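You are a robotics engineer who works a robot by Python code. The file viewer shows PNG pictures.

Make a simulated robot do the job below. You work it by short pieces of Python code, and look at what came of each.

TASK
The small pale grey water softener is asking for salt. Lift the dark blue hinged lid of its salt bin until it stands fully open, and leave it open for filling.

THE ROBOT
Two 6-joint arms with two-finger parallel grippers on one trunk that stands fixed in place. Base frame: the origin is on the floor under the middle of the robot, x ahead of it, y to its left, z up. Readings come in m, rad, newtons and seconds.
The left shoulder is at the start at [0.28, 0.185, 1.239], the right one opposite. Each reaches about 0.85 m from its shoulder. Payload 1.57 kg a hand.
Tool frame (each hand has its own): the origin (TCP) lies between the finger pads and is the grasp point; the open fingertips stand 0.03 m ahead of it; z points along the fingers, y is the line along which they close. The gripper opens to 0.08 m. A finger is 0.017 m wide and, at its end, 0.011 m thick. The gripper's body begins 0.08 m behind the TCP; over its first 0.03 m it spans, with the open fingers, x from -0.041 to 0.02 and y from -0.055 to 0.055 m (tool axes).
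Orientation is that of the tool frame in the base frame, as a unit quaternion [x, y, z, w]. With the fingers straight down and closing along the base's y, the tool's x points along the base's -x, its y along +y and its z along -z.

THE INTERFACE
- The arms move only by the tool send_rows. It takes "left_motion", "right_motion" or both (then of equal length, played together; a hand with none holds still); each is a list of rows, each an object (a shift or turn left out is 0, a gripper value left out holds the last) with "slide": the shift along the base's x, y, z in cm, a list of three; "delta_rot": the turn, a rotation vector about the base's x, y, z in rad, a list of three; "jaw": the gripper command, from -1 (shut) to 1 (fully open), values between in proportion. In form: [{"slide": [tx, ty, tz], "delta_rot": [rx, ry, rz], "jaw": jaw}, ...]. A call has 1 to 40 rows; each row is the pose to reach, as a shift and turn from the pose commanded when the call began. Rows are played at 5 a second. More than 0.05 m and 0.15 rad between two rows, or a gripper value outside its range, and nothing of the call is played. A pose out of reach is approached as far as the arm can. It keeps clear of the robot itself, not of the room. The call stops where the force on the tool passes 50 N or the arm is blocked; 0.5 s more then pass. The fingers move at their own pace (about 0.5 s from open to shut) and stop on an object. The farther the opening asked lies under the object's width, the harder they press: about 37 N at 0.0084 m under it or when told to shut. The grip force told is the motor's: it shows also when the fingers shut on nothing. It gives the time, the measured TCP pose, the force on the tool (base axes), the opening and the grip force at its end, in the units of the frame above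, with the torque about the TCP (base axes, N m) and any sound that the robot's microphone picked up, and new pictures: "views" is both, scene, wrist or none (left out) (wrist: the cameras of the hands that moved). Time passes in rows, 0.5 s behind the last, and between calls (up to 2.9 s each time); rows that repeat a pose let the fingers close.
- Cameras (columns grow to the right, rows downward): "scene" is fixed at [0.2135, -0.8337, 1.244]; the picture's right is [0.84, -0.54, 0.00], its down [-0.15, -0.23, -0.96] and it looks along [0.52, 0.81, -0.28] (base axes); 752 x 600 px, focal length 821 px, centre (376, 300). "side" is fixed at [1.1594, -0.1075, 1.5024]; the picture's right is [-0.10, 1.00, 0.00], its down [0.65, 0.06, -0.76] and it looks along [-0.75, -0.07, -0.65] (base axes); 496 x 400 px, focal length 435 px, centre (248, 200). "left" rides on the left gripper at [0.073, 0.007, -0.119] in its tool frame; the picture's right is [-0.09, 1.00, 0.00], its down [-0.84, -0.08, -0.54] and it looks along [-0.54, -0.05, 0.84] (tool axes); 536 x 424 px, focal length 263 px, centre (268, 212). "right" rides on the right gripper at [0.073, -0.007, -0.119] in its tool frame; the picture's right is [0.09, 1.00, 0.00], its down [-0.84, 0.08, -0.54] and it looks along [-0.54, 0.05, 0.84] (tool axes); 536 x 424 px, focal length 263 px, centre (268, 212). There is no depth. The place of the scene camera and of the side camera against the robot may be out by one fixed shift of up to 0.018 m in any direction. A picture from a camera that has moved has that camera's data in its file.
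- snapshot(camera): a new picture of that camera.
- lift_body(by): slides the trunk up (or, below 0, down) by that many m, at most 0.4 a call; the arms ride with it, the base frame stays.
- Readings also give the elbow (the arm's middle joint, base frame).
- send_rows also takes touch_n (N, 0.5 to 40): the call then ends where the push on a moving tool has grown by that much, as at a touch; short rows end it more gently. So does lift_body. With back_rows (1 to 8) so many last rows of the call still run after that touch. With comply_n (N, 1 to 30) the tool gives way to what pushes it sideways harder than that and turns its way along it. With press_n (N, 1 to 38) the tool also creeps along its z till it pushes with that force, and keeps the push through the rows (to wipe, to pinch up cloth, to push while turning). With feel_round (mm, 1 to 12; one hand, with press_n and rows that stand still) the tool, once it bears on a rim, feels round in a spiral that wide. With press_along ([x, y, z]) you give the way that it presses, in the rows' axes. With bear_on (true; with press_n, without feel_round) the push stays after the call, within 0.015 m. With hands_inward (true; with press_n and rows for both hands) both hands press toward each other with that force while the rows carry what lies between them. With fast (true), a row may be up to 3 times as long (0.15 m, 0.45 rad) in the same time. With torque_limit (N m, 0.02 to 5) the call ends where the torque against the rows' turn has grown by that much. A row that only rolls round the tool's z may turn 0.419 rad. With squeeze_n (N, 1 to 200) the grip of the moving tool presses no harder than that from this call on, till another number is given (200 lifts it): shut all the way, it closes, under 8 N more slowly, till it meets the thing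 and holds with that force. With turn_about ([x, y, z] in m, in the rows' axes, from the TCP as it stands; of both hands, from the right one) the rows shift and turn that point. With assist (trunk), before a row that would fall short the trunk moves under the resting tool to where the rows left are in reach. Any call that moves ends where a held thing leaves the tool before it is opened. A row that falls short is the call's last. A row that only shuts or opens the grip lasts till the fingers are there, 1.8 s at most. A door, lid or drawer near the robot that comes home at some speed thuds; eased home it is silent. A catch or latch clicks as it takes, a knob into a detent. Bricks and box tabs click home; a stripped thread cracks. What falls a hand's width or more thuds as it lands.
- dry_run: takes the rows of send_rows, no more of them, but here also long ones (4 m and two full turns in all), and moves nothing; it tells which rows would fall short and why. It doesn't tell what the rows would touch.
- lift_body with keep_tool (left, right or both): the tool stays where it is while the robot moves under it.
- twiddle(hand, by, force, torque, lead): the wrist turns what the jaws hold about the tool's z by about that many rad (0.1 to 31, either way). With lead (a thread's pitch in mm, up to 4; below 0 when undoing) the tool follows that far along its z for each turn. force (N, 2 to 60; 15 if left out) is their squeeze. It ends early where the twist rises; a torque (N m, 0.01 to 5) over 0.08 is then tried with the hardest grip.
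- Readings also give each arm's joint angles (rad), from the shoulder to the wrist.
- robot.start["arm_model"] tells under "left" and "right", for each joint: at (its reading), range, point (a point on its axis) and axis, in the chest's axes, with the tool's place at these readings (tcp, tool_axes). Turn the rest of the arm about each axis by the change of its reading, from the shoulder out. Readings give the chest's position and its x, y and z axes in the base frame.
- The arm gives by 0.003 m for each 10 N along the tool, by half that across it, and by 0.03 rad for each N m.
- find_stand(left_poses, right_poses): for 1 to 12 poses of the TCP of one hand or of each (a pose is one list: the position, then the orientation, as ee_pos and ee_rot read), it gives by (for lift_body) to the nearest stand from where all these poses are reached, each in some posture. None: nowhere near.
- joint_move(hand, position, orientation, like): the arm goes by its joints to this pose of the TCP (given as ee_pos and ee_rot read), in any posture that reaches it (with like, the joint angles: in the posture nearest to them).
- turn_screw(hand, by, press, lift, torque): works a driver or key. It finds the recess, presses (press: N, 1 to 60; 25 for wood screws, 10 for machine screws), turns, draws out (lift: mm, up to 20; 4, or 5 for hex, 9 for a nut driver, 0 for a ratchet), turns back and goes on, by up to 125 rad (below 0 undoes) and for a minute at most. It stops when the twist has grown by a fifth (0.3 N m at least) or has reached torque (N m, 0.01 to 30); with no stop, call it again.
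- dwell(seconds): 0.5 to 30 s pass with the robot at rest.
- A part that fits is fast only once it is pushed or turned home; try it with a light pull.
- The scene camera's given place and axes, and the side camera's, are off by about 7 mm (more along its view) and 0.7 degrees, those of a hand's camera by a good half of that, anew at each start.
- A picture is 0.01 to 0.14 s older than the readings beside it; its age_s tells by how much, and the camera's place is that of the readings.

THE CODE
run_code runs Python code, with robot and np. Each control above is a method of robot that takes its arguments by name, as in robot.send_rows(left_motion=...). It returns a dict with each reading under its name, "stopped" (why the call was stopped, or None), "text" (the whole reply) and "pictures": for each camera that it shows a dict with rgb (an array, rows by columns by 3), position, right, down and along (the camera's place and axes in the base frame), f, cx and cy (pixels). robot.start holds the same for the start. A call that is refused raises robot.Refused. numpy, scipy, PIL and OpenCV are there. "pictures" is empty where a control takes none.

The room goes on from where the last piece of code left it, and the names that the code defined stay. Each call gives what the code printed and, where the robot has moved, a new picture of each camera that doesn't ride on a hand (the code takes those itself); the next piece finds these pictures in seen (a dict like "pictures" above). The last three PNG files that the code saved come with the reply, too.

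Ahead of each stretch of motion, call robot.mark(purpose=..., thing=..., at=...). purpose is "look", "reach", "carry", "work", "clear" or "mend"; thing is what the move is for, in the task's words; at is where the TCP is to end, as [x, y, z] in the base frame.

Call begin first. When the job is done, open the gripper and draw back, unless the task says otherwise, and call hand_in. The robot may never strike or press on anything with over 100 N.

Request:
begin()

```text
The code runs in /workdir/runs/start0.
time_s: 0.0
left_ee_pos: [0.5886, 0.0646, 1.1699]
left_ee_rot: [0.0, 1.0, 0.0, 0.0]
left_wrist_force: [0.4, -0.3, -0.2]
left_torque: [0.02, 0.0, 0.0]
left_gripper_width: 0.0799
left_gripper_force: 0.1
left_joint angles: [-0.372, 0.159, 0.0, 2.119, 0.0, 0.866, 0.372]
left_elbow: [0.3587, 0.1534, 1.5578]
right_ee_pos: [0.4777, -0.378, 1.2453]
right_ee_rot: [0.0, 1.0, 0.0, 0.0]
right_wrist_force: [-0.3, -0.8, -0.1]
right_torque: [-0.02, 0.05, -0.01]
right_gripper_width: 0.08
right_gripper_force: 0.0
right_joint angles: [0.775, -0.108, 0.0, 2.145, 0.0, 1.107, -0.775]
right_elbow: [0.2801, -0.1846, 1.569]
trunk travel left (down, up): [-0.834, 0.156]
chest position: [0.2806, -0.0015, 1.2386]
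chest axes: [[1.0, 0.0, -0.0001], [0.0, 1.0, 0.0], [0.0001, 0.0, 1.0]]
at 0 s; pictures: scene, side
```

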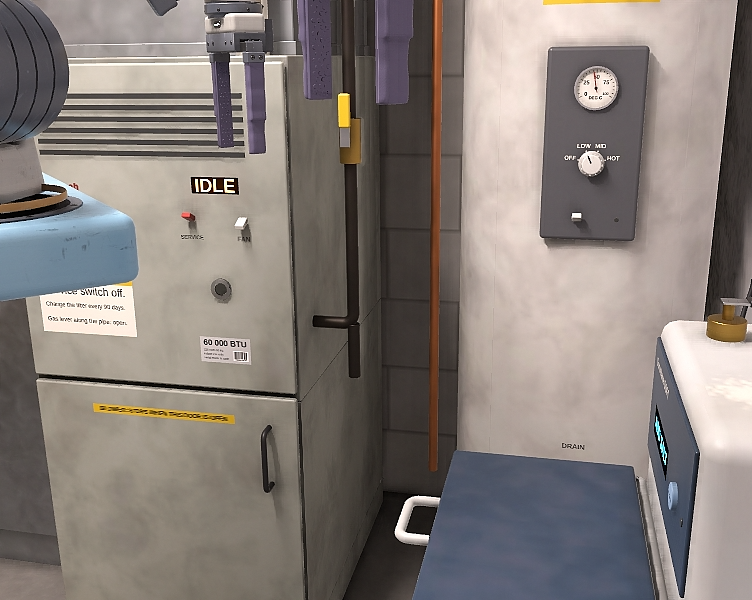

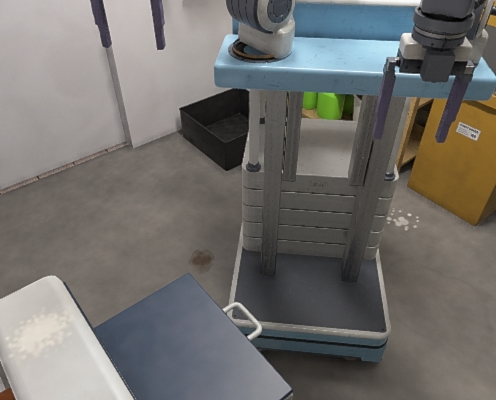

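```python
from PIL import Image
import json
print(robot.start.keys())
print(robot.start['text'])
print(json.dumps(robot.start['arm_model'],default=lambda o:np.array(o).tolist()))
P={}
for c in ['scene','side','left','right']:
    r=robot.snapshot(camera=c)
    p=r['pictures'][c]; P[c]=p
    print(c,{k:v for k,v in p.items() if k!='rgb'})
def save(p,name,s=2,box=None):
    im=Image.fromarray(p['rgb'])
    if box: im=im.crop(box)
    im=im.resize((im.width*s,im.height*s),Image.BICUBIC); im.save(name)
save(P['left'],'l.png');save(P['right'],'r.png');save(P['side'],'side.png')
```

```text
dict_keys(['stopped', 'text', 'time_s', 'left_ee_pos', 'left_ee_rot', 'left_wrist_force', 'left_torque', 'left_gripper_width', 'left_gripper_force', 'left_joint angles', 'left_elbow', 'right_ee_pos', 'right_ee_rot', 'right_wrist_force', 'right_torque', 'right_gripper_width', 'right_gripper_force', 'right_joint angles', 'right_elbow', 'trunk travel left (down, up)', 'chest position', 'chest axes', 'pictures', 'arm_model'])
time_s: 0.0
left_ee_pos: [0.5886, 0.0646, 1.1699]
left_ee_rot: [0.0, 1.0, 0.0, 0.0]
left_wrist_force: [0.4, -0.3, -0.2]
left_torque: [0.02, 0.0, 0.0]
left_gripper_width: 0.0799
left_gripper_force: 0.1
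left_joint angles: [-0.372, 0.159, 0.0, 2.119, 0.0, 0.866, 0.372]
left_elbow: [0.3587, 0.1534, 1.5578]
right_ee_pos: [0.4777, -0.378, 1.2453]
right_ee_rot: [0.0, 1.0, 0.0, 0.0]
right_wrist_force: [-0.3, -0.8, -0.1]
right_torque: [-0.02, 0.05, -0.01]
right_gripper_width: 0.08
right_gripper_force: 0.0
right_joint angles: [0.775, -0.108, 0.0, 2.145, 0.0, 1.107, -0.775]
right_elbow: [0.2801, -0.1846, 1.569]
trunk travel left (down, up): [-0.834, 0.156]
chest position: [0.2806, -0.0015, 1.2386]
chest axes: [[1.0, 0.0, -0.0001], [0.0, 1.0, 0.0], [0.0001, 0.0, 1.0]]
{"left": {"at": [-0.37245, 0.15813, 0.0, 2.11813, 0.0, 0.86533, 0.37228], "range": [[-1.95477, 1.95477], [-0.31416, 2.70526], [0.0, 0.0], [0.03491, 2.56563], [-2.86234, 2.86234], [-2.00713, 2.00713], [-3.00197, 3.00197]], "point": [[-0.0001, 0.185, -0.0999], [-0.0001, 0.185, 0.0001], [0.0144, 0.1794, 0.0975], [0.0807, 0.1535, 0.319], [0.1683, 0.1193, 0.2856], [0.3088, 0.0644, 0.1571], [0.3088, 0.0644, 0.0871]], "axis": [[-0.0001, 0.0, 1.0], [0.3638, 0.9315, 0.0], [0.0, 0.0, 0.0], [0.3638, 0.9315, 0.0], [-0.7092, 0.277, 0.6484], [0.3639, 0.9315, 0.0], [0.0, 0.0, 1.0]], "slides": [false, false, false, false, false, false, false], "tcp": [0.3088, 0.0644, -0.0679], "tool_axes": [[-1.0, 0.0001, 0.0], [0.0001, 1.0, 0.0], [0.0, 0.0, -1.0]]}, "right": {"at": [0.77493, -0.10873, 0.0, 2.14431, -0.00017, 1.10584, -0.77493], "range": [[-1.95477, 1.95477], [-0.31416, 2.70526], [0.0, 0.0], [0.03491, 2.56563], [-2.86234, 2.86234], [-2.00713, 2.00713], [-3.00197, 3.00197]], "point": [[-0.0001, -0.185, -0.0999], [-0.0001, -0.185, 0.0001], [-0.0077, -0.1775, 0.0981], [-0.0004, -0.1847, 0.3306], [0.0706, -0.2542, 0.3206], [0.1971, -0.3781, 0.2317], [0.1971, -0.3781, 0.1617]], "axis": [[0.0001, 0.0, -1.0], [0.6996, 0.7145, 0.0], [0.0,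 0.0, 0.0], [0.6996, 0.7145, 0.0], [0.6387, -0.6254, -0.4482], [0.6996, 0.7145, -0.0001], [0.0001, -0.0002, -1.0]], "slides": [false, false, false, false, false, false, false], "tcp": [0.1971, -0.3781, 0.0067], "tool_axes": [[-1.0, 0.0, -0.0001], [0.0, 1.0, -0.0002], [0.0001, -0.0002, -1.0]]}}
scene {'position': array([ 0.2135, -0.8337,  1.244 ]), 'right': array([ 0.8408, -0.5414,  0.    ]), 'down': array([-0.149 , -0.2315, -0.9614]), 'along': array([ 0.5204,  0.8083, -0.2753]), 'f': 820.7, 'cx': 376.0, 'cy': 300.0, 'age_s': 0.069}
side {'position': array([ 1.1594, -0.1075,  1.5024]), 'right': array([-0.0967,  0.9953,  0.    ]), 'down': array([ 0.6494,  0.0631, -0.7578]), 'along': array([-0.7543, -0.0733, -0.6524]), 'f': 435.4, 'cx': 248.0, 'cy': 200.0, 'age_s': 0.074}
left {'position': array([0.5157, 0.0711, 1.2906]), 'right': array([9.220e-02, 9.957e-01, 2.000e-04]), 'down': array([ 0.8369, -0.0775,  0.5419]), 'along': array([ 0.5396, -0.0498, -0.8405]), 'f': 262.9, 'cx': 268.0, 'cy': 212.0, 'age_s': 0.051}
right {'position': array([ 0.4049, -0.3856,  1.3633]), 'right': array([-9.330e-02,  9.956e-01, -3.000e-04]), 'down': array([0.8372, 0.0787, 0.5412]), 'along': array([ 0.5388,  0.0502, -0.8409]), 'f': 262.9, 'cx': 268.0, 'cy': 212.0, 'age_s': 0.029}
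at 0 s; pictures: l.png, r.png, side.png
```

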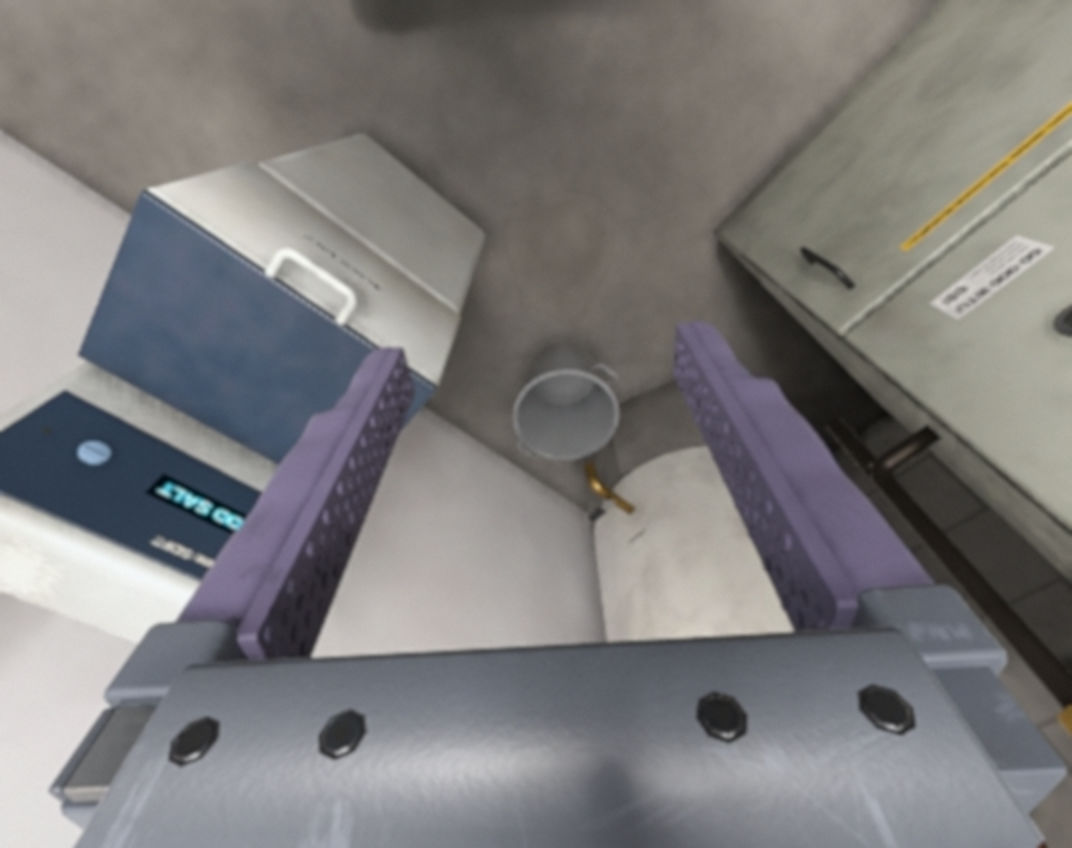

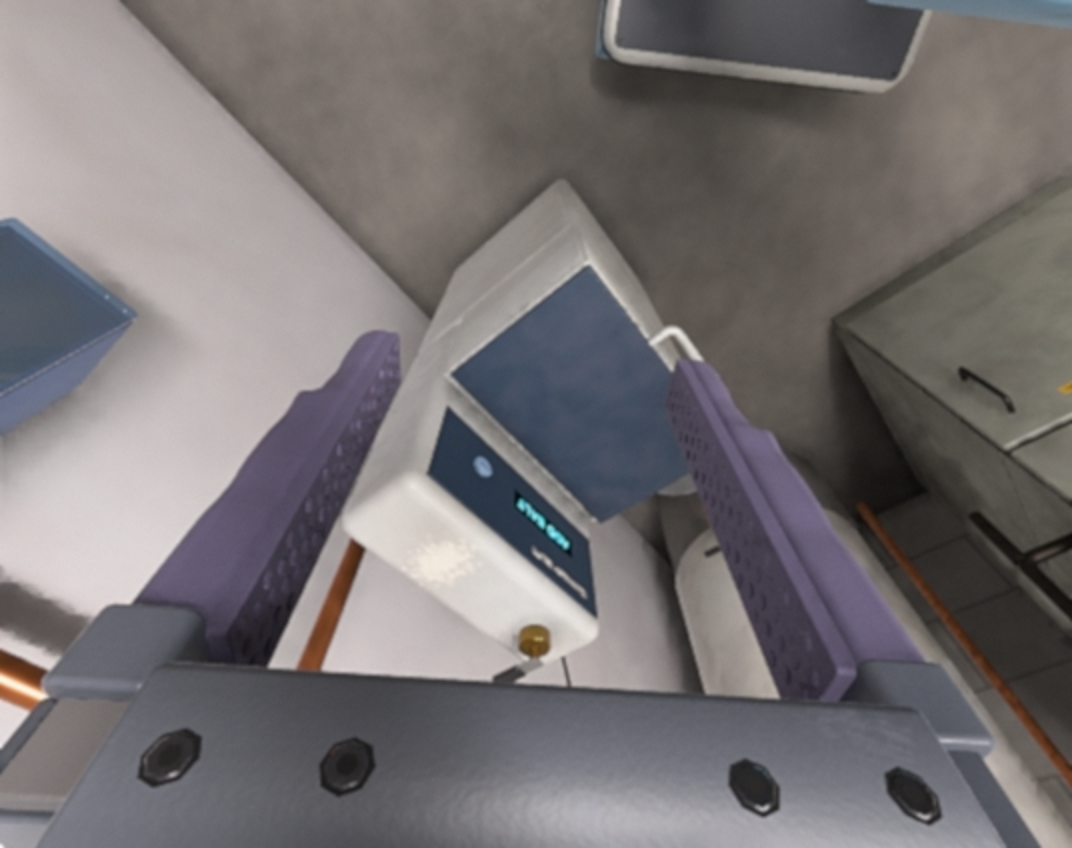

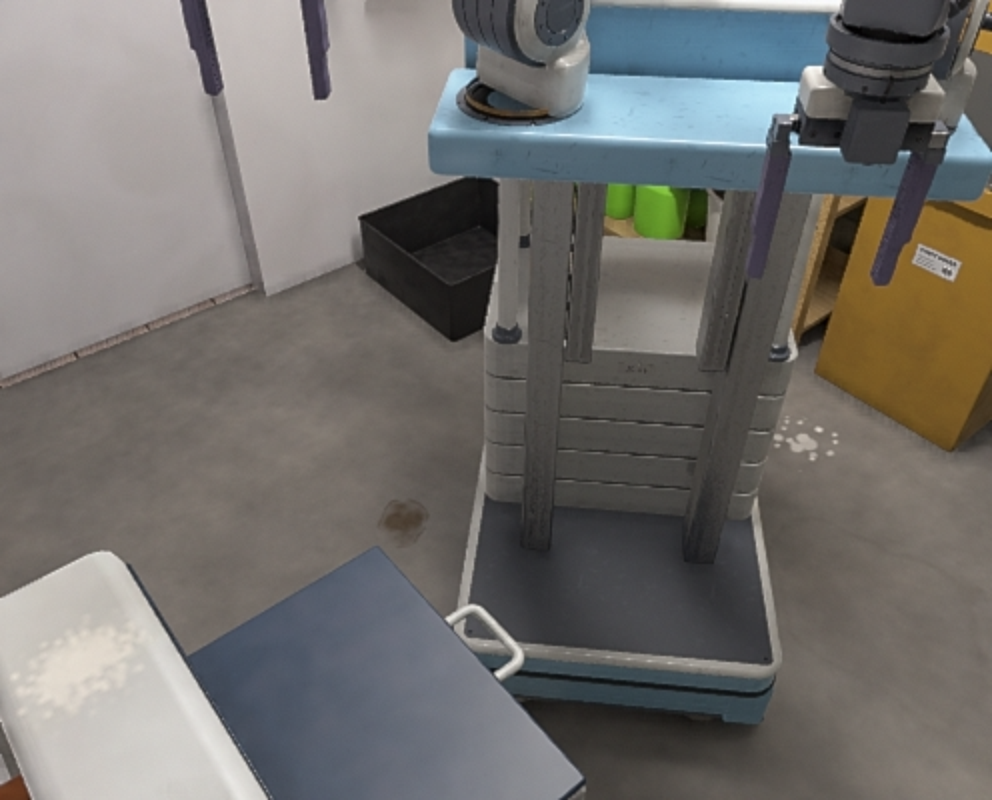

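```python
from PIL import ImageDraw
def grid(p,name,box,s,step=20):
    im=Image.fromarray(p['rgb']).crop(box)
    im=im.resize((im.width*s,im.height*s),Image.BICUBIC); d=ImageDraw.Draw(im)
    for x in range((box[0]//step+1)*step,box[2],step):
        X=(x-box[0])*s; d.line([(X,0),(X,8)],fill=(255,0,0)); d.text((X+2,8),str(x),fill=(255,0,0))
        for y in range((box[1]//step+1)*step,box[3],step):
            Y=(y-box[1])*s; d.ellipse([X-1,Y-1,X+1,Y+1],fill=(255,0,0))
    for y in range((box[1]//step+1)*step,box[3],step):
        Y=(y-box[1])*s; d.line([(0,Y),(8,Y)],fill=(255,0,0)); d.text((10,Y-5),str(y),fill=(255,0,0))
    im.save(name)
grid(P['scene'],'a.png',(380,290,752,600),3)
grid(P['side'],'b.png',(0,260,320,400),4)
grid(P['left'],'c.png',(0,50,260,310),4)
```

```text
at 0 s; pictures: a.png, b.png, c.png
```

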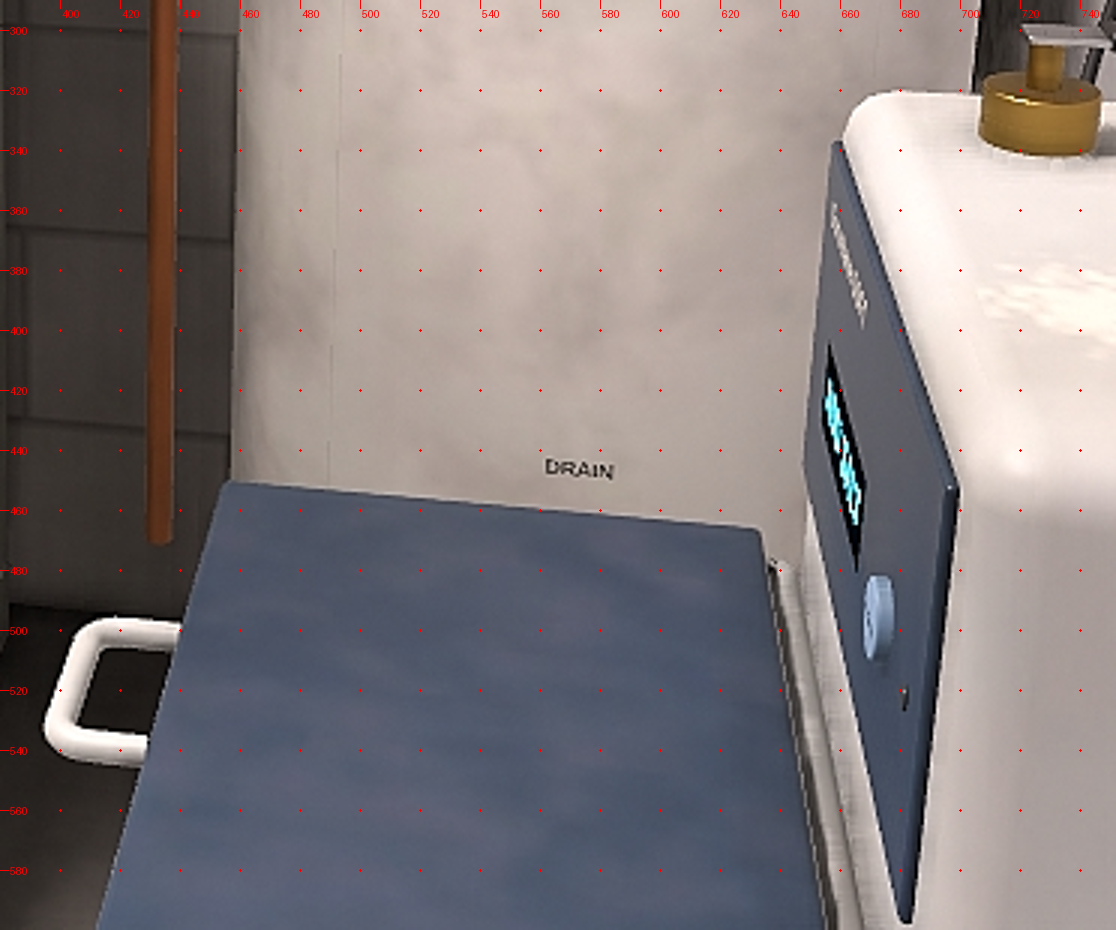

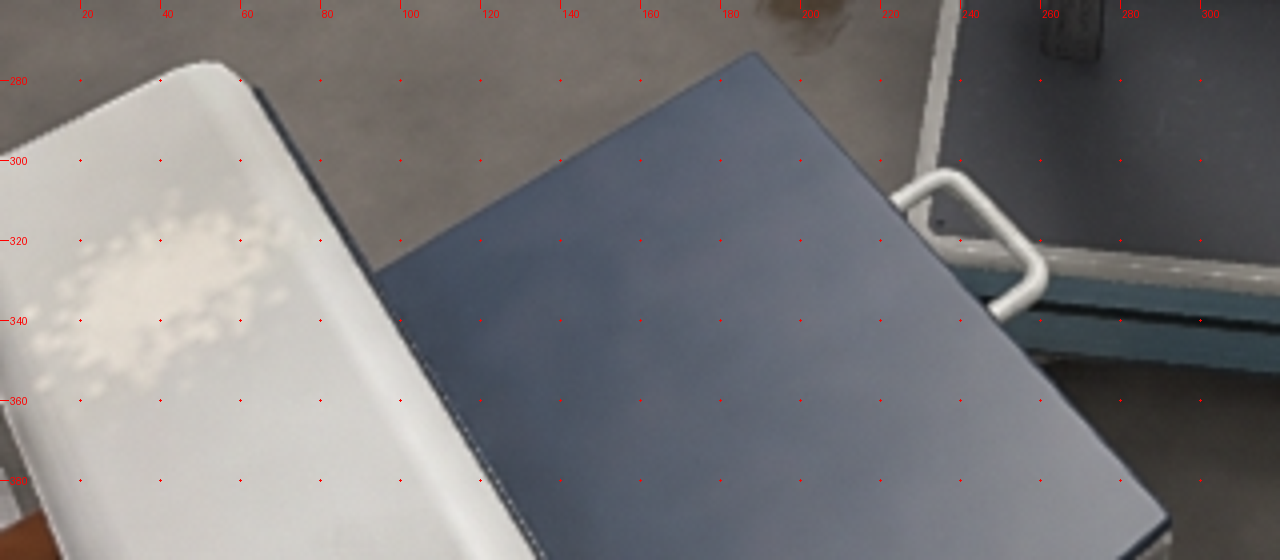

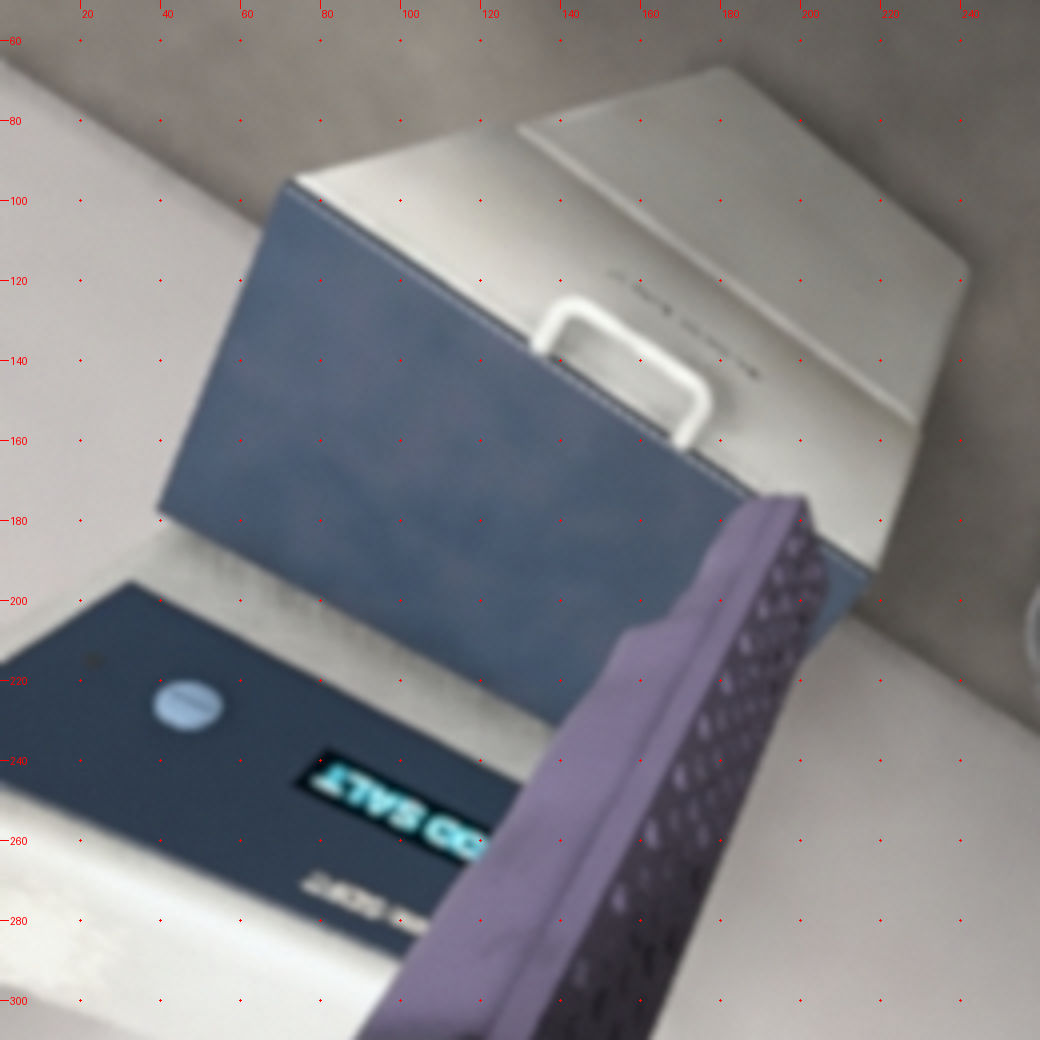

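```python
grid(P['right'],'d.png',(160,110,380,350),5)
```

```text
at 0 s; pictures: d.png
```

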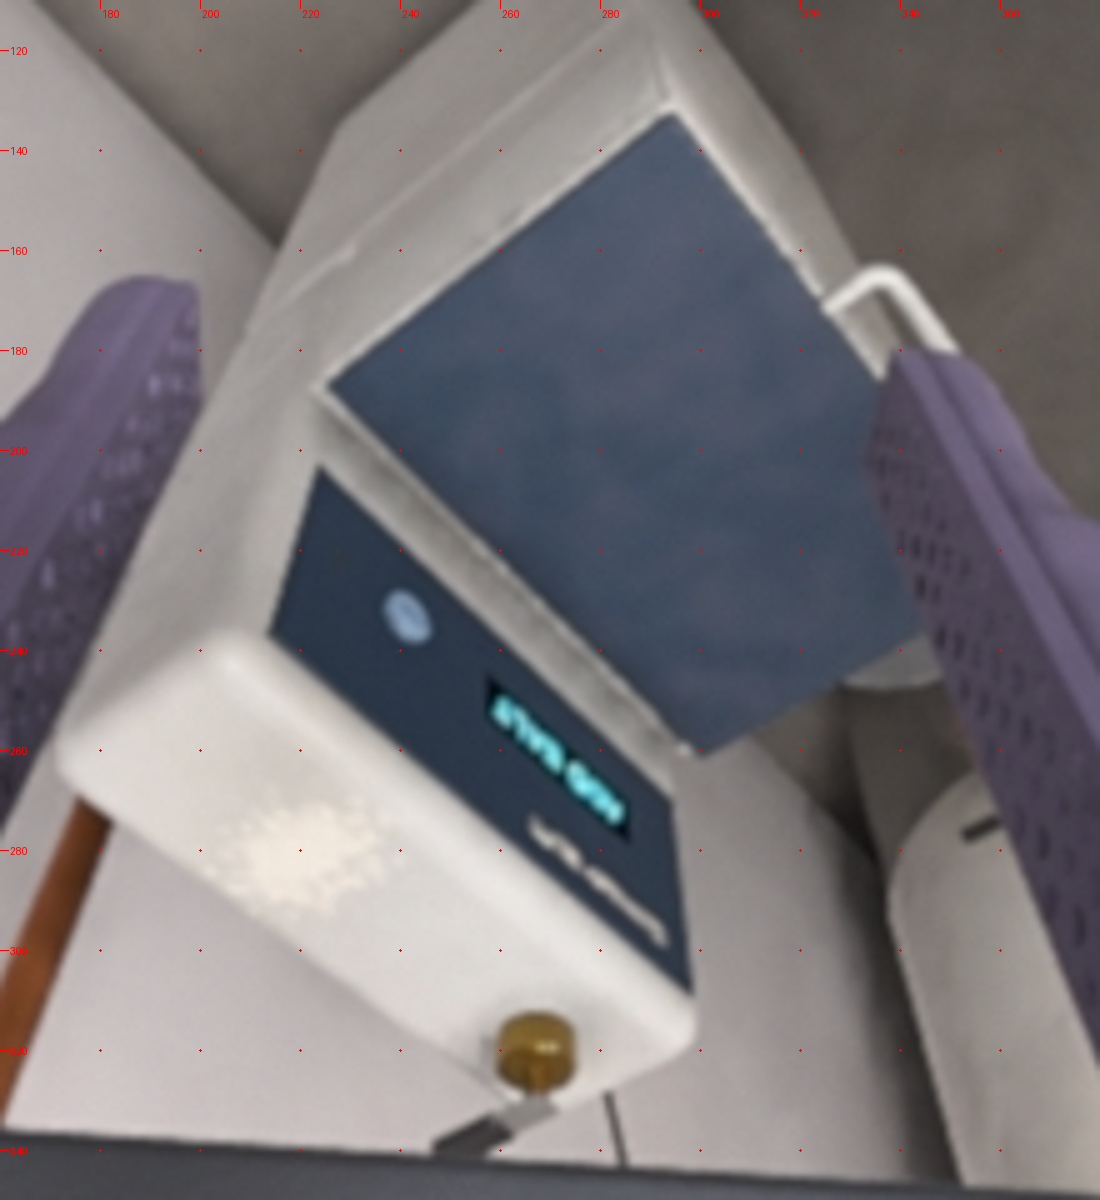

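```python
from scipy.spatial.transform import Rotation as Rot
from scipy.optimize import least_squares
np.set_printoptions(precision=4,suppress=True)
def ray(p,u,v):
    d=p['along']+p['right']*(u-p['cx'])/p['f']+p['down']*(v-p['cy'])/p['f']; return np.array(p['position']),d/np.linalg.norm(d)
def proj(p,X):
    d=np.array(X)-p['position']; z=d@p['along']
    return np.array([p['cx']+p['f']*(d@p['right'])/z,p['cy']+p['f']*(d@p['down'])/z])
def tri(obs,PP=None):
    PP=PP or P
    A=np.zeros((3,3));b=np.zeros(3)
    for c,uv in obs.items():
        o,d=ray(PP[c],*uv);M=np.eye(3)-np.outer(d,d);A+=M;b+=M@o
    X=np.linalg.solve(A,b)
    return X,{c:np.round(proj(PP[c],X)-uv,1) for c,uv in obs.items()}
O={'A':dict(side=(188.7,272.8),left=(71.5,96.3),right=(294.5,132.3)),
'B':dict(scene=(455.3,450.5),side=(292,389),left=(218,194.5)),
'C':dict(scene=(633,466.3),right=(300.5,261.3)),
'D':dict(left=(39,177.5),right=(225.3,187)),
'r1':dict(scene=(429,540),side=(224,310.5),left=(134.5,137),right=(325,171.3)),
'r2':dict(scene=(440,502),side=(248.5,338),left=(170,160.5)),
'h1':dict(scene=(397,537),side=(237.3,302),left=(142.5,123.5),right=(337.3,162.5)),
'h2':dict(scene=(410,500),side=(261.8,329.5),left=(178,147.5)),
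'btn':dict(scene=(671,496),left=(47,226.3),right=(241.7,233.3)),
'pNT':dict(scene=(697,452),right=(214,236.7),side=(64,282)),
'pNB':dict(scene=(681,597),right=(223.7,203),left=(32.5,195)),
'pFT':dict(scene=(658,337),right=(298.3,309)),
'pFB':dict(scene=(648,447),right=(294.3,270)),
}
for k,o in O.items(): print(k,*tri(o))
```

```text
A [ 0.5655 -0.3016  0.765 ] {'side': array([-3.4,  1.5]), 'left': array([-1.3,  0.1]), 'right': array([ 4. , -1.2])}
B [ 0.8049 -0.0731  0.7667] {'scene': array([-12.8,   1.1]), 'side': array([-4. ,  3.6]), 'left': array([-1. ,  4.1])}
C [ 0.9637 -0.2369  0.7689] {'scene': array([-5.4,  2.9]), 'right': array([-1.3,  2. ])}
D [ 0.7256 -0.4663  0.7526] {'left': array([0. , 1.5]), 'right': array([ 0.3, -1.3])}
r1 [ 0.6577 -0.2161  0.7634] {'scene': array([-15.8,   0.6]), 'side': array([-5.9,  3.5]), 'left': array([-0.9,  3.8]), 'right': array([1.9, 0.3])}
r2 [ 0.7143 -0.1586  0.7641] {'scene': array([-15.4,  -0.4]), 'side': array([-4.7,  3.7]), 'left': array([-0.6,  4. ])}
h1 [ 0.6336 -0.1912  0.762 ] {'scene': array([-15.9,   0.6]), 'side': array([-5.3,  3.4]), 'left': array([-0.9,  4. ]), 'right': array([1.7, 0.7])}
h2 [ 0.6902 -0.1343  0.7616] {'scene': array([-14.8,   0.2]), 'side': array([-4.1,  2.8]), 'left': array([-0.3,  4.8])}
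btn [ 0.7959 -0.413   0.859 ] {'scene': array([-8.1,  7.8]), 'left': array([-1.9,  4.3]), 'right': array([-0.1,  0.4])}
pNT [ 0.7467 -0.4607  0.942 ] {'scene': array([-15.6,   2.3]), 'right': array([1.6, 1. ]), 'side': array([-9.1,  1.2])}
pNB [ 0.7512 -0.4641  0.8001] {'scene': array([-9.9,  8.8]), 'right': array([0.1, 0.5]), 'left': array([-2. ,  4.3])}
pFT [ 0.9605 -0.2597  0.943 ] {'scene': array([-3.6,  2.6]), 'right': array([-0.9,  1.8])}
pFB [ 0.9645 -0.2577  0.8041] {'scene': array([-3.7,  2.2]), 'right': array([-0.9,  1.4])}
at 0 s; pictures: none, as the robot has not moved
```

```python
grid(P['scene'],'a.png',(190,60,430,170),5,10)
grid(P['side'],'b.png',(80,0,190,70),8,10)
grid(P['side'],'c.png',(360,70,470,160),8,10)
for h in ['left','right']:
    t=np.array(robot.start[h+'_ee_pos'])
    for s in (-1,1):
        X=t+[0,s*0.0455,-0.03]
        print(h,s,proj(P['scene'],X),proj(P['side'],X),proj(P[h],X))
```

```text
left -1 [244.4964 162.2866] [367.9433 141.7587] [197.6939 186.0759]
left 1 [213.3219 155.0306] [429.7391 145.0019] [340.9507 174.0583]
right -1 [376.0982 116.3406] [98.6389 52.7557] [195.7141 176.0331]
right 1 [302.6374 109.474 ] [152.1747  54.8698] [340.8887 188.3397]
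at 0 s; pictures: a.png, b.png, c.png
```

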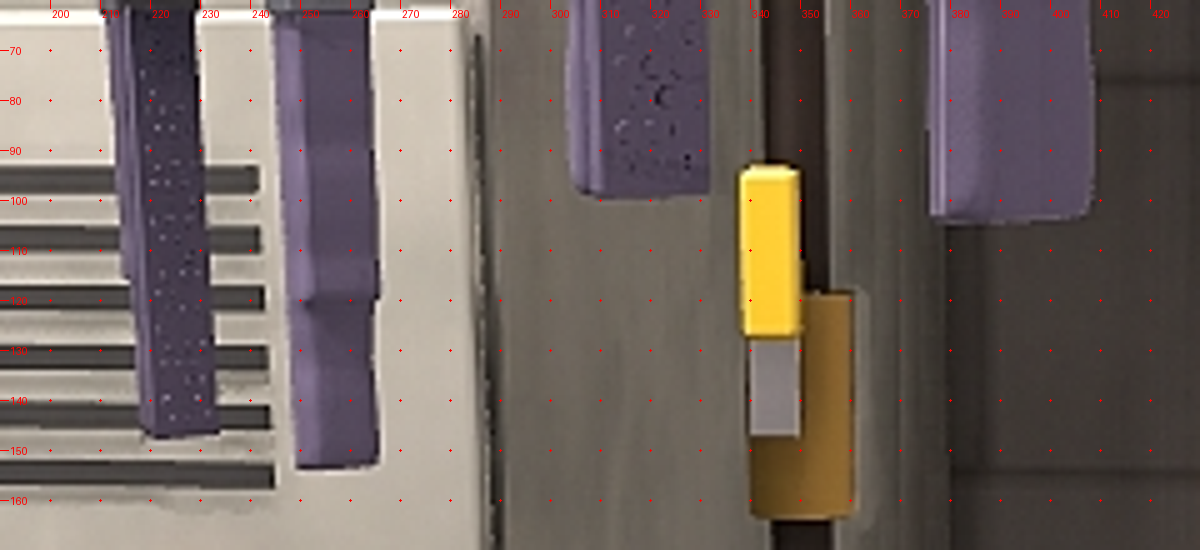

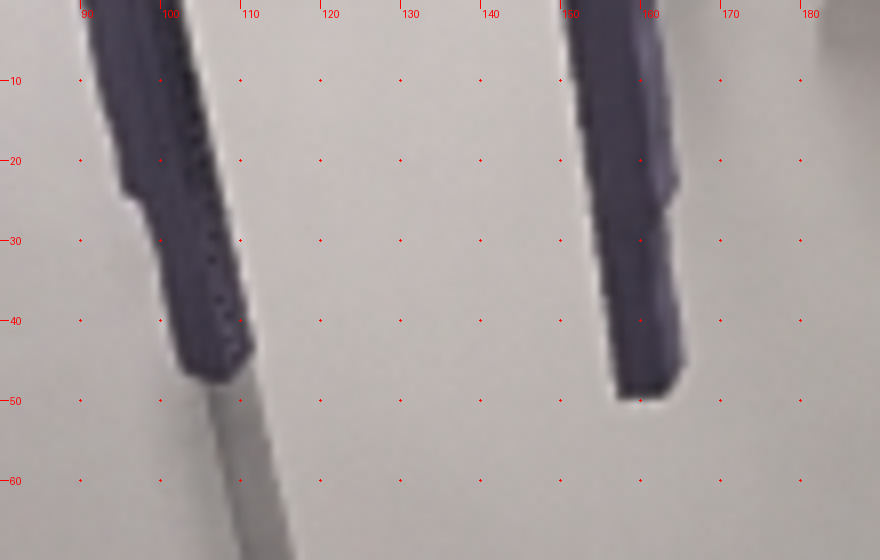

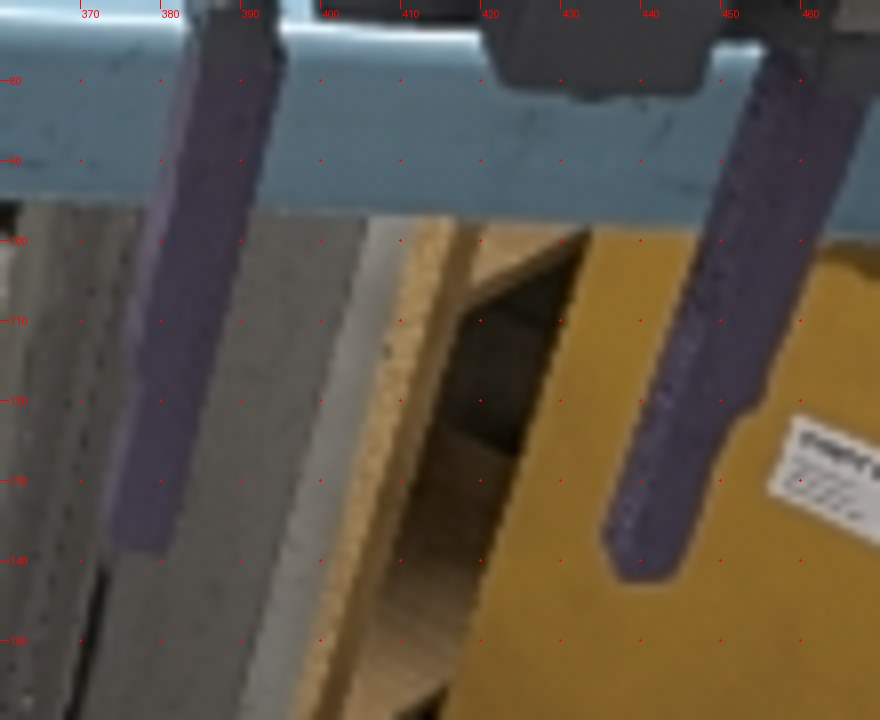

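```python
cams=['scene','side','left','right']
def adj(p,x,sh=0):
    R=Rot.from_rotvec(x[3:6]).as_matrix(); q=dict(p)
    q['position']=p['position']+x[:3]+sh
    for k in('right','down','along'): q[k]=R@p[k]
    return q
tl=np.array(robot.start['left_ee_pos']);tr=np.array(robot.start['right_ee_pos'])
K=[(tl+[0,-.0445,-.03],dict(scene=(257.3,153),side=(377.3,136.5))),
(tl+[0,.0445,-.03],dict(scene=(226,146.7),side=(440.3,139.8))),
(tr+[0,-.0445,-.03],dict(scene=(392,103.3),side=(107,45.5))),
(tr+[0,.0445,-.03],dict(scene=(318.5,98.7),side=(161,47.5)))]
def model(g):
    cx,cy,cz,yaw,W,L,hw,ho,hz=g[:9]
    n=np.array([np.cos(yaw),np.sin(yaw),0]) # front normal
    a=np.array([n[1],-n[0],0]) # toward far
    F=np.array([cx,cy,cz]);Z=np.array([0,0,1.])
    M={'A':F-a*W/2,'B':F+a*W/2,'C':F+a*W/2-n*L,'D':F-a*W/2-n*L,
    'r1':F-a*hw/2+Z*hz,'r2':F+a*hw/2+Z*hz,'h1':F-a*hw/2+Z*hz+n*ho,'h2':F+a*hw/2+Z*hz+n*ho}
    pd,pw,pt,pb=g[9:13]
    M.update(pNT=F-n*pd-a*pw/2+Z*pt,pNB=F-n*pd-a*pw/2+Z*pb,pFT=F-n*pd+a*pw/2+Z*pt,pFB=F-n*pd+a*pw/2+Z*pb,btn=g[13:16])
    return M,F,n,a
def getP(x):
    return {c:adj(P[c],x[6*i:6*i+6],x[24:27] if i<2 else 0) for i,c in enumerate(cams)}
def res(x):
    PP=getP(x);M=model(x[27:])[0];r=[]
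    for k,o in O.items():
        for c,uv in o.items():
            r+=list((proj(PP[c],M[k])-uv)/((1.5 if c=='scene' else 0.8)*(2 if k[0]=='r' else 1)))
    for X,o in K:
        for c,uv in o.items(): r+=list((proj(PP[c],X)-uv)/1.0)
    for i in range(4):
        s=1 if i<2 else .55
        r+=list(x[6*i:6*i+3]/(.005*s))+list(x[6*i+3:6*i+6]/(.009*s))
    r+=list(x[24:27]/.009)
    return np.array(r)
x0=np.r_[np.zeros(27),[.685,-.187,.765,2.35,.33,.23,.08,.035,-.003,.25,.29,.18,.04,.796,-.413,.859]]
s=least_squares(res,x0,x_scale=0.01)
x=s.x;print(s.cost,x[:24].reshape(4,6),x[24:27],x[27:])
print(np.sqrt(np.diag(np.linalg.inv(s.jac.T@s.jac)))[27:])
PP=getP(x);M,F,n,a=model(x[27:])
for k,o in O.items(): print(k,M[k],*tri(o,PP))
print(n,a)
```

```text
16.671387049547725 [[-0.0052  0.0009 -0.0014 -0.0012  0.0114  0.0066]
 [ 0.0037 -0.0024  0.0009 -0.0002 -0.0135  0.0103]
 [ 0.0015 -0.0017 -0.0007 -0.0009 -0.0016  0.0004]
 [ 0.0004  0.0008 -0.0042 -0.0026  0.0055  0.0029]] [-0.0046 -0.0047 -0.0018] [ 0.6857 -0.1925  0.753   2.3557  0.3311  0.221   0.0796  0.0364 -0.0041
  0.2357  0.2951  0.1769  0.0394  0.792  -0.4121  0.8523]
[0.0017 0.0014 0.0026 0.003  0.0018 0.0016 0.0013 0.0009 0.0014 0.0013
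 0.0019 0.0016 0.0015 0.0021 0.002  0.0026]
A [ 0.5685 -0.3095  0.753 ] [ 0.5686 -0.3096  0.7522] {'side': array([-0. , -0.1]), 'left': array([ 0. , -0.4]), 'right': array([-0.1,  0.3])}
B [ 0.8028 -0.0755  0.753 ] [ 0.8035 -0.0758  0.7532] {'scene': array([-0.1, -0.1]), 'side': array([0.7, 0.4]), 'left': array([-0.6, -0.1])}
C [ 0.959  -0.2318  0.753 ] [ 0.9592 -0.2318  0.7537] {'scene': array([-0.4,  0.2]), 'right': array([-0.1,  0.1])}
D [ 0.7247 -0.4658  0.753 ] [ 0.7243 -0.4662  0.7525] {'left': array([ 0. , -0.2]), 'right': array([-0. ,  0.1])}
r1 [ 0.6575 -0.2206  0.749 ] [ 0.6561 -0.2196  0.7509] {'scene': array([-1. , -0.8]), 'side': array([-0.5,  0.3]), 'left': array([0.3, 0.1]), 'right': array([-0.2, -0.2])}
r2 [ 0.7138 -0.1643  0.749 ] [ 0.7126 -0.1632  0.7503] {'scene': array([-1. , -0.5]), 'side': array([-0.2,  0.6]), 'left': array([-0.3, -0.1])}
h1 [ 0.6318 -0.1949  0.749 ] [ 0.6316 -0.1947  0.7494] {'scene': array([-1.2, -0.4]), 'side': array([-0. ,  0.2]), 'left': array([0.1, 0.1]), 'right': array([-0.5,  0. ])}
h2 [ 0.6881 -0.1386  0.749 ] [ 0.688  -0.1388  0.7475] {'scene': array([-0.5,  0.6]), 'side': array([ 0.2, -0.2]), 'left': array([-0.1,  0.5])}
btn [ 0.792  -0.4121  0.8523] [ 0.7922 -0.4121  0.8523] {'scene': array([ 0.6, -0.5]), 'left': array([ 0.1, -0.2]), 'right': array([ 0. , -0.2])}
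pNT [ 0.7478 -0.4635  0.93  ] [ 0.7482 -0.4634  0.9296] {'scene': array([-0. ,  0.9]), 'right': array([0.5, 0.1]), 'side': array([-0.5, -0.3])}
pNB [ 0.7478 -0.4635  0.7925] [ 0.7477 -0.464   0.7927] {'scene': array([0.1, 0.2]), 'right': array([ 0.1, -0.1]), 'left': array([-0. ,  0.1])}
pFT [ 0.9566 -0.2549  0.93  ] [ 0.955  -0.2556  0.9313] {'scene': array([ 0.8, -0.5]), 'right': array([ 0.2, -0.4])}
pFB [ 0.9566 -0.2549  0.7925] [ 0.9597 -0.253   0.7899] {'scene': array([ 1.2, -0.7]), 'right': array([ 0.3, -0.5])}
[-0.7067  0.7075  0.    ] [0.7075 0.7067 0.    ]
at 0 s; pictures: none, as the robot has not moved
```

```python
Z=np.array([0,0,1.])
bar0=(M['h1']+M['h2'])/2
hinge=F-n*0.221+Z*(-0.006)
def Rtool(tilt):
    t=np.radians(tilt); z=-n*np.cos(t)-Z*np.sin(t); xx=-a; y=np.cross(z,xx)
    return Rot.from_matrix(np.c_[xx,y,z])
def barat(th):
    return hinge+Rot.from_rotvec(a*np.radians(th)).apply(bar0-hinge)
print(bar0,hinge,barat(90))
AHEAD=0.012
def pose(th,tilt,back=0):
    R=Rtool(tilt); return barat(th)-R.apply([0,0,AHEAD+back]),R
def rows(poses,p0,R0,jaws=None):
    out=[]
    for i,(p,R) in enumerate(poses):
        r={'slide':[float(v) for v in (p-p0)*100],'delta_rot':[float(v) for v in (R*R0.inv()).as_rotvec()]}
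        if jaws is not None: r['jaw']=float(jaws[i])
        out.append(r)
    return out
p0=np.array(robot.start['left_ee_pos']);R0=Rot.from_quat(robot.start['left_ee_rot'])
for t0,t1 in [(0,40),(8,40),(15,38),(8,44)]:
    ps=[pose(0,t0,.06),pose(0,t0)]+[pose(th,t0+(t1-t0)*min(th/90,1)) for th in list(range(10,91,10))+[93]]+[pose(90,t1,.08)]
    r=robot.dry_run(left_motion=rows(ps,p0,R0)); print(t0,t1,r['text'])
```

```text
[ 0.6599 -0.1667  0.749 ] [ 0.8419 -0.3488  0.747 ] [ 0.8432 -0.3502  1.0044]
0 40 left hand would fall short: row 1, 2, 3, 4, 5, 6, 7, 8, 9, 10, 11, 12, 13 (row 1: joint 4 at its end (1 is at the shoulder); short by 0.043 m and 0.157 rad; another posture of the arm reaches the last pose; with assist the robot looks for a place from which the rows are in reach)
8 40 left hand would fall short: row 1, 2, 3, 4, 5, 6, 7, 8, 9, 10, 11, 12, 13 (row 1: joint 4 at its end (1 is at the shoulder); short by 0.051 m and 0.175 rad; another posture of the arm reaches the last pose; with assist the robot looks for a place from which the rows are in reach)
15 38 left hand would fall short: row 1, 2, 3, 4, 5, 6, 7, 8, 9, 10, 11, 12 (row 1: joint 4 at its end (1 is at the shoulder); short by 0.063 m and 0.227 rad; another posture of the arm reaches the last pose; with assist the robot looks for a place from which the rows are in reach)
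8 44 left hand would fall short: row 1, 2, 3, 4, 5, 6, 7, 8, 9, 10, 11, 12, 13 (row 1: joint 4 at its end (1 is at the shoulder); short by 0.051 m and 0.175 rad; another posture of the arm reaches the last pose; with assist the robot looks for a place from which the rows are in reach)
at 0 s; pictures: scene, side
```

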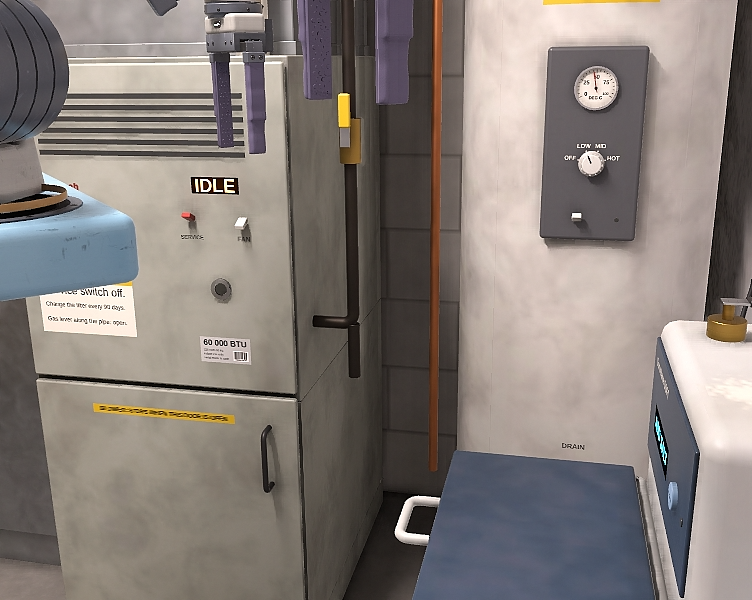

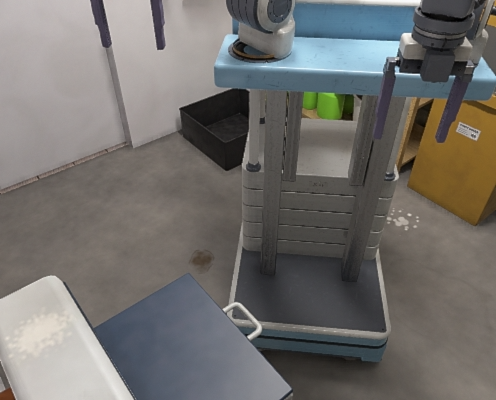

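```python
AM=robot.start['arm_model'];chest=np.array(robot.start['chest position'])
def fk(h,q,pts=False):
    m=AM[h];R=Rot.identity();t=np.zeros(3);PT=[]
    for i in range(7):
        pt=np.array(m['point'][i]);ax=np.array(m['axis'][i])
        PT.append(R.apply(pt)+t+chest)
        Ri=Rot.from_rotvec(ax*(q[i]-m['at'][i]))
        t=t+R.apply(pt-Ri.apply(pt));R=R*Ri
    p=R.apply(m['tcp'])+t+chest;Rt=R*Rot.from_matrix(np.array(m['tool_axes']).T)
    return (p,Rt,PT) if pts else (p,Rt)
def ik(h,p,R,q0):
    def f(q):
        pp,RR=fk(h,q);return np.r_[pp-p,0.2*(RR*R.inv()).as_rotvec(),1e-4*(q-q0)]
    s=least_squares(f,q0);return s.x,np.linalg.norm(s.fun[:6])
qs=np.array(robot.start['left_joint angles'])
for t0,t1 in [(0,40),(8,40)]:
    q=np.array([-.75,2.0,0,1.2,0,-1.4,1.57])
    ps=[pose(0,t0,.06),pose(0,t0)]+[pose(th,t0+(t1-t0)*min(th/90,1)) for th in list(range(10,91,10))+[93]]+[pose(90,t1,.08)]
    for p,R in ps:
        q,e=ik('left',p,R,q);print(q,round(e,4),fk('left',q,1)[2][3])
    print()
```

```text
[-0.691   2.1111 -0.      1.3007 -0.0985 -1.8397  1.5444] 0.0 [0.4836 0.0156 1.0393]
[-0.7114  2.1001 -0.      1.115  -0.0748 -1.644   1.5652] 0.0 [0.4818 0.0101 1.0422]
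[-0.7127  1.8797 -0.      1.443  -0.0735 -1.6738  1.5574] 0.0 [ 0.5092 -0.0141  1.105 ]
[-0.7161  1.6848  0.      1.6589 -0.0691 -1.6172  1.5567] 0.0 [ 0.5238 -0.0281  1.1661]
[-0.7211  1.5033  0.      1.7894 -0.0634 -1.4888  1.5609] 0.0 [ 0.5286 -0.0344  1.2255]
[-0.7268  1.3415  0.      1.8385 -0.0585 -1.2987  1.5683] 0.0 [ 0.5257 -0.0344  1.2789]
[-0.7326  1.2144  0.      1.8069 -0.0566 -1.0627  1.578 ] 0.0 [ 0.5187 -0.0306  1.3201]
[-0.738   1.138  -0.      1.6968 -0.0598 -0.7989  1.5909] 0.0 [ 0.5122 -0.0271  1.3443]
[-0.7429  1.1228  0.      1.5092 -0.0743 -0.519   1.613 ] 0.0 [ 0.51   -0.0272  1.3491]
[-0.7472  1.1776  0.      1.2326 -0.1443 -0.2207  1.6891] 0.0 [ 0.5132 -0.0319  1.3319]
[-0.7509  1.3367  0.      0.7902  0.1874  0.1448  1.3627] 0.0 [ 0.5202 -0.0401  1.2804]
[-0.7517  1.4214  0.      0.6046  0.1088  0.2446  1.4431] 0.0 [ 0.5218 -0.0419  1.2525]
[-0.7469  1.0106  0.      1.3204 -0.4523 -0.0686  1.9971] 0.0 [ 0.4986 -0.0183  1.3833]

[-0.6922  1.9762  0.      1.5104 -0.0948 -1.7746  1.5383] 0.0 [ 0.5022 -0.0002  1.0765]
[-0.712   1.9799 -0.      1.301  -0.0733 -1.5701  1.5604] 0.0 [ 0.4981 -0.0042  1.0755]
[-0.7137  1.7869 -0.      1.5598 -0.0708 -1.5736  1.556 ] 0.0 [ 0.5174 -0.0216  1.1336]
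[-0.7173  1.6072 -0.      1.7342 -0.0664 -1.5063  1.5571] 0.0 [ 0.527  -0.0314  1.1913]
[-0.7223  1.4388 -0.      1.8338 -0.0615 -1.3756  1.5622] 0.0 [ 0.5284 -0.0348  1.2468]
[-0.7278  1.2912 -0.      1.8589 -0.058  -1.1914  1.5702] 0.0 [ 0.5237 -0.033   1.2953]
[-0.7334  1.1797 -0.      1.8099 -0.0575 -0.969   1.5804] 0.0 [ 0.5163 -0.0288  1.3312]
[-0.7386  1.1179 -0.      1.6891 -0.0623 -0.7247  1.5942] 0.0 [ 0.5105 -0.0258  1.3506]
[-0.7433  1.1143 -0.      1.4971 -0.0796 -0.4674  1.6186] 0.0 [ 0.5092 -0.0266  1.3517]
[-0.7474  1.1765 -0.      1.222  -0.1619 -0.1937  1.7067] 0.0 [ 0.5131 -0.0319  1.3322]
[-0.7509  1.3367 -0.      0.7902  0.1874  0.1448  1.3627] 0.0 [ 0.5202 -0.0401  1.2804]
[-0.7517  1.4214 -0.      0.6046  0.1088  0.2446  1.4431] 0.0 [ 0.5218 -0.0419  1.2525]
[-0.7469  1.0106 -0.      1.3204 -0.4523 -0.0686  1.9971] 0.0 [ 0.4986 -0.0183  1.3833]
at 0 s; pictures: none, as the robot has not moved
```

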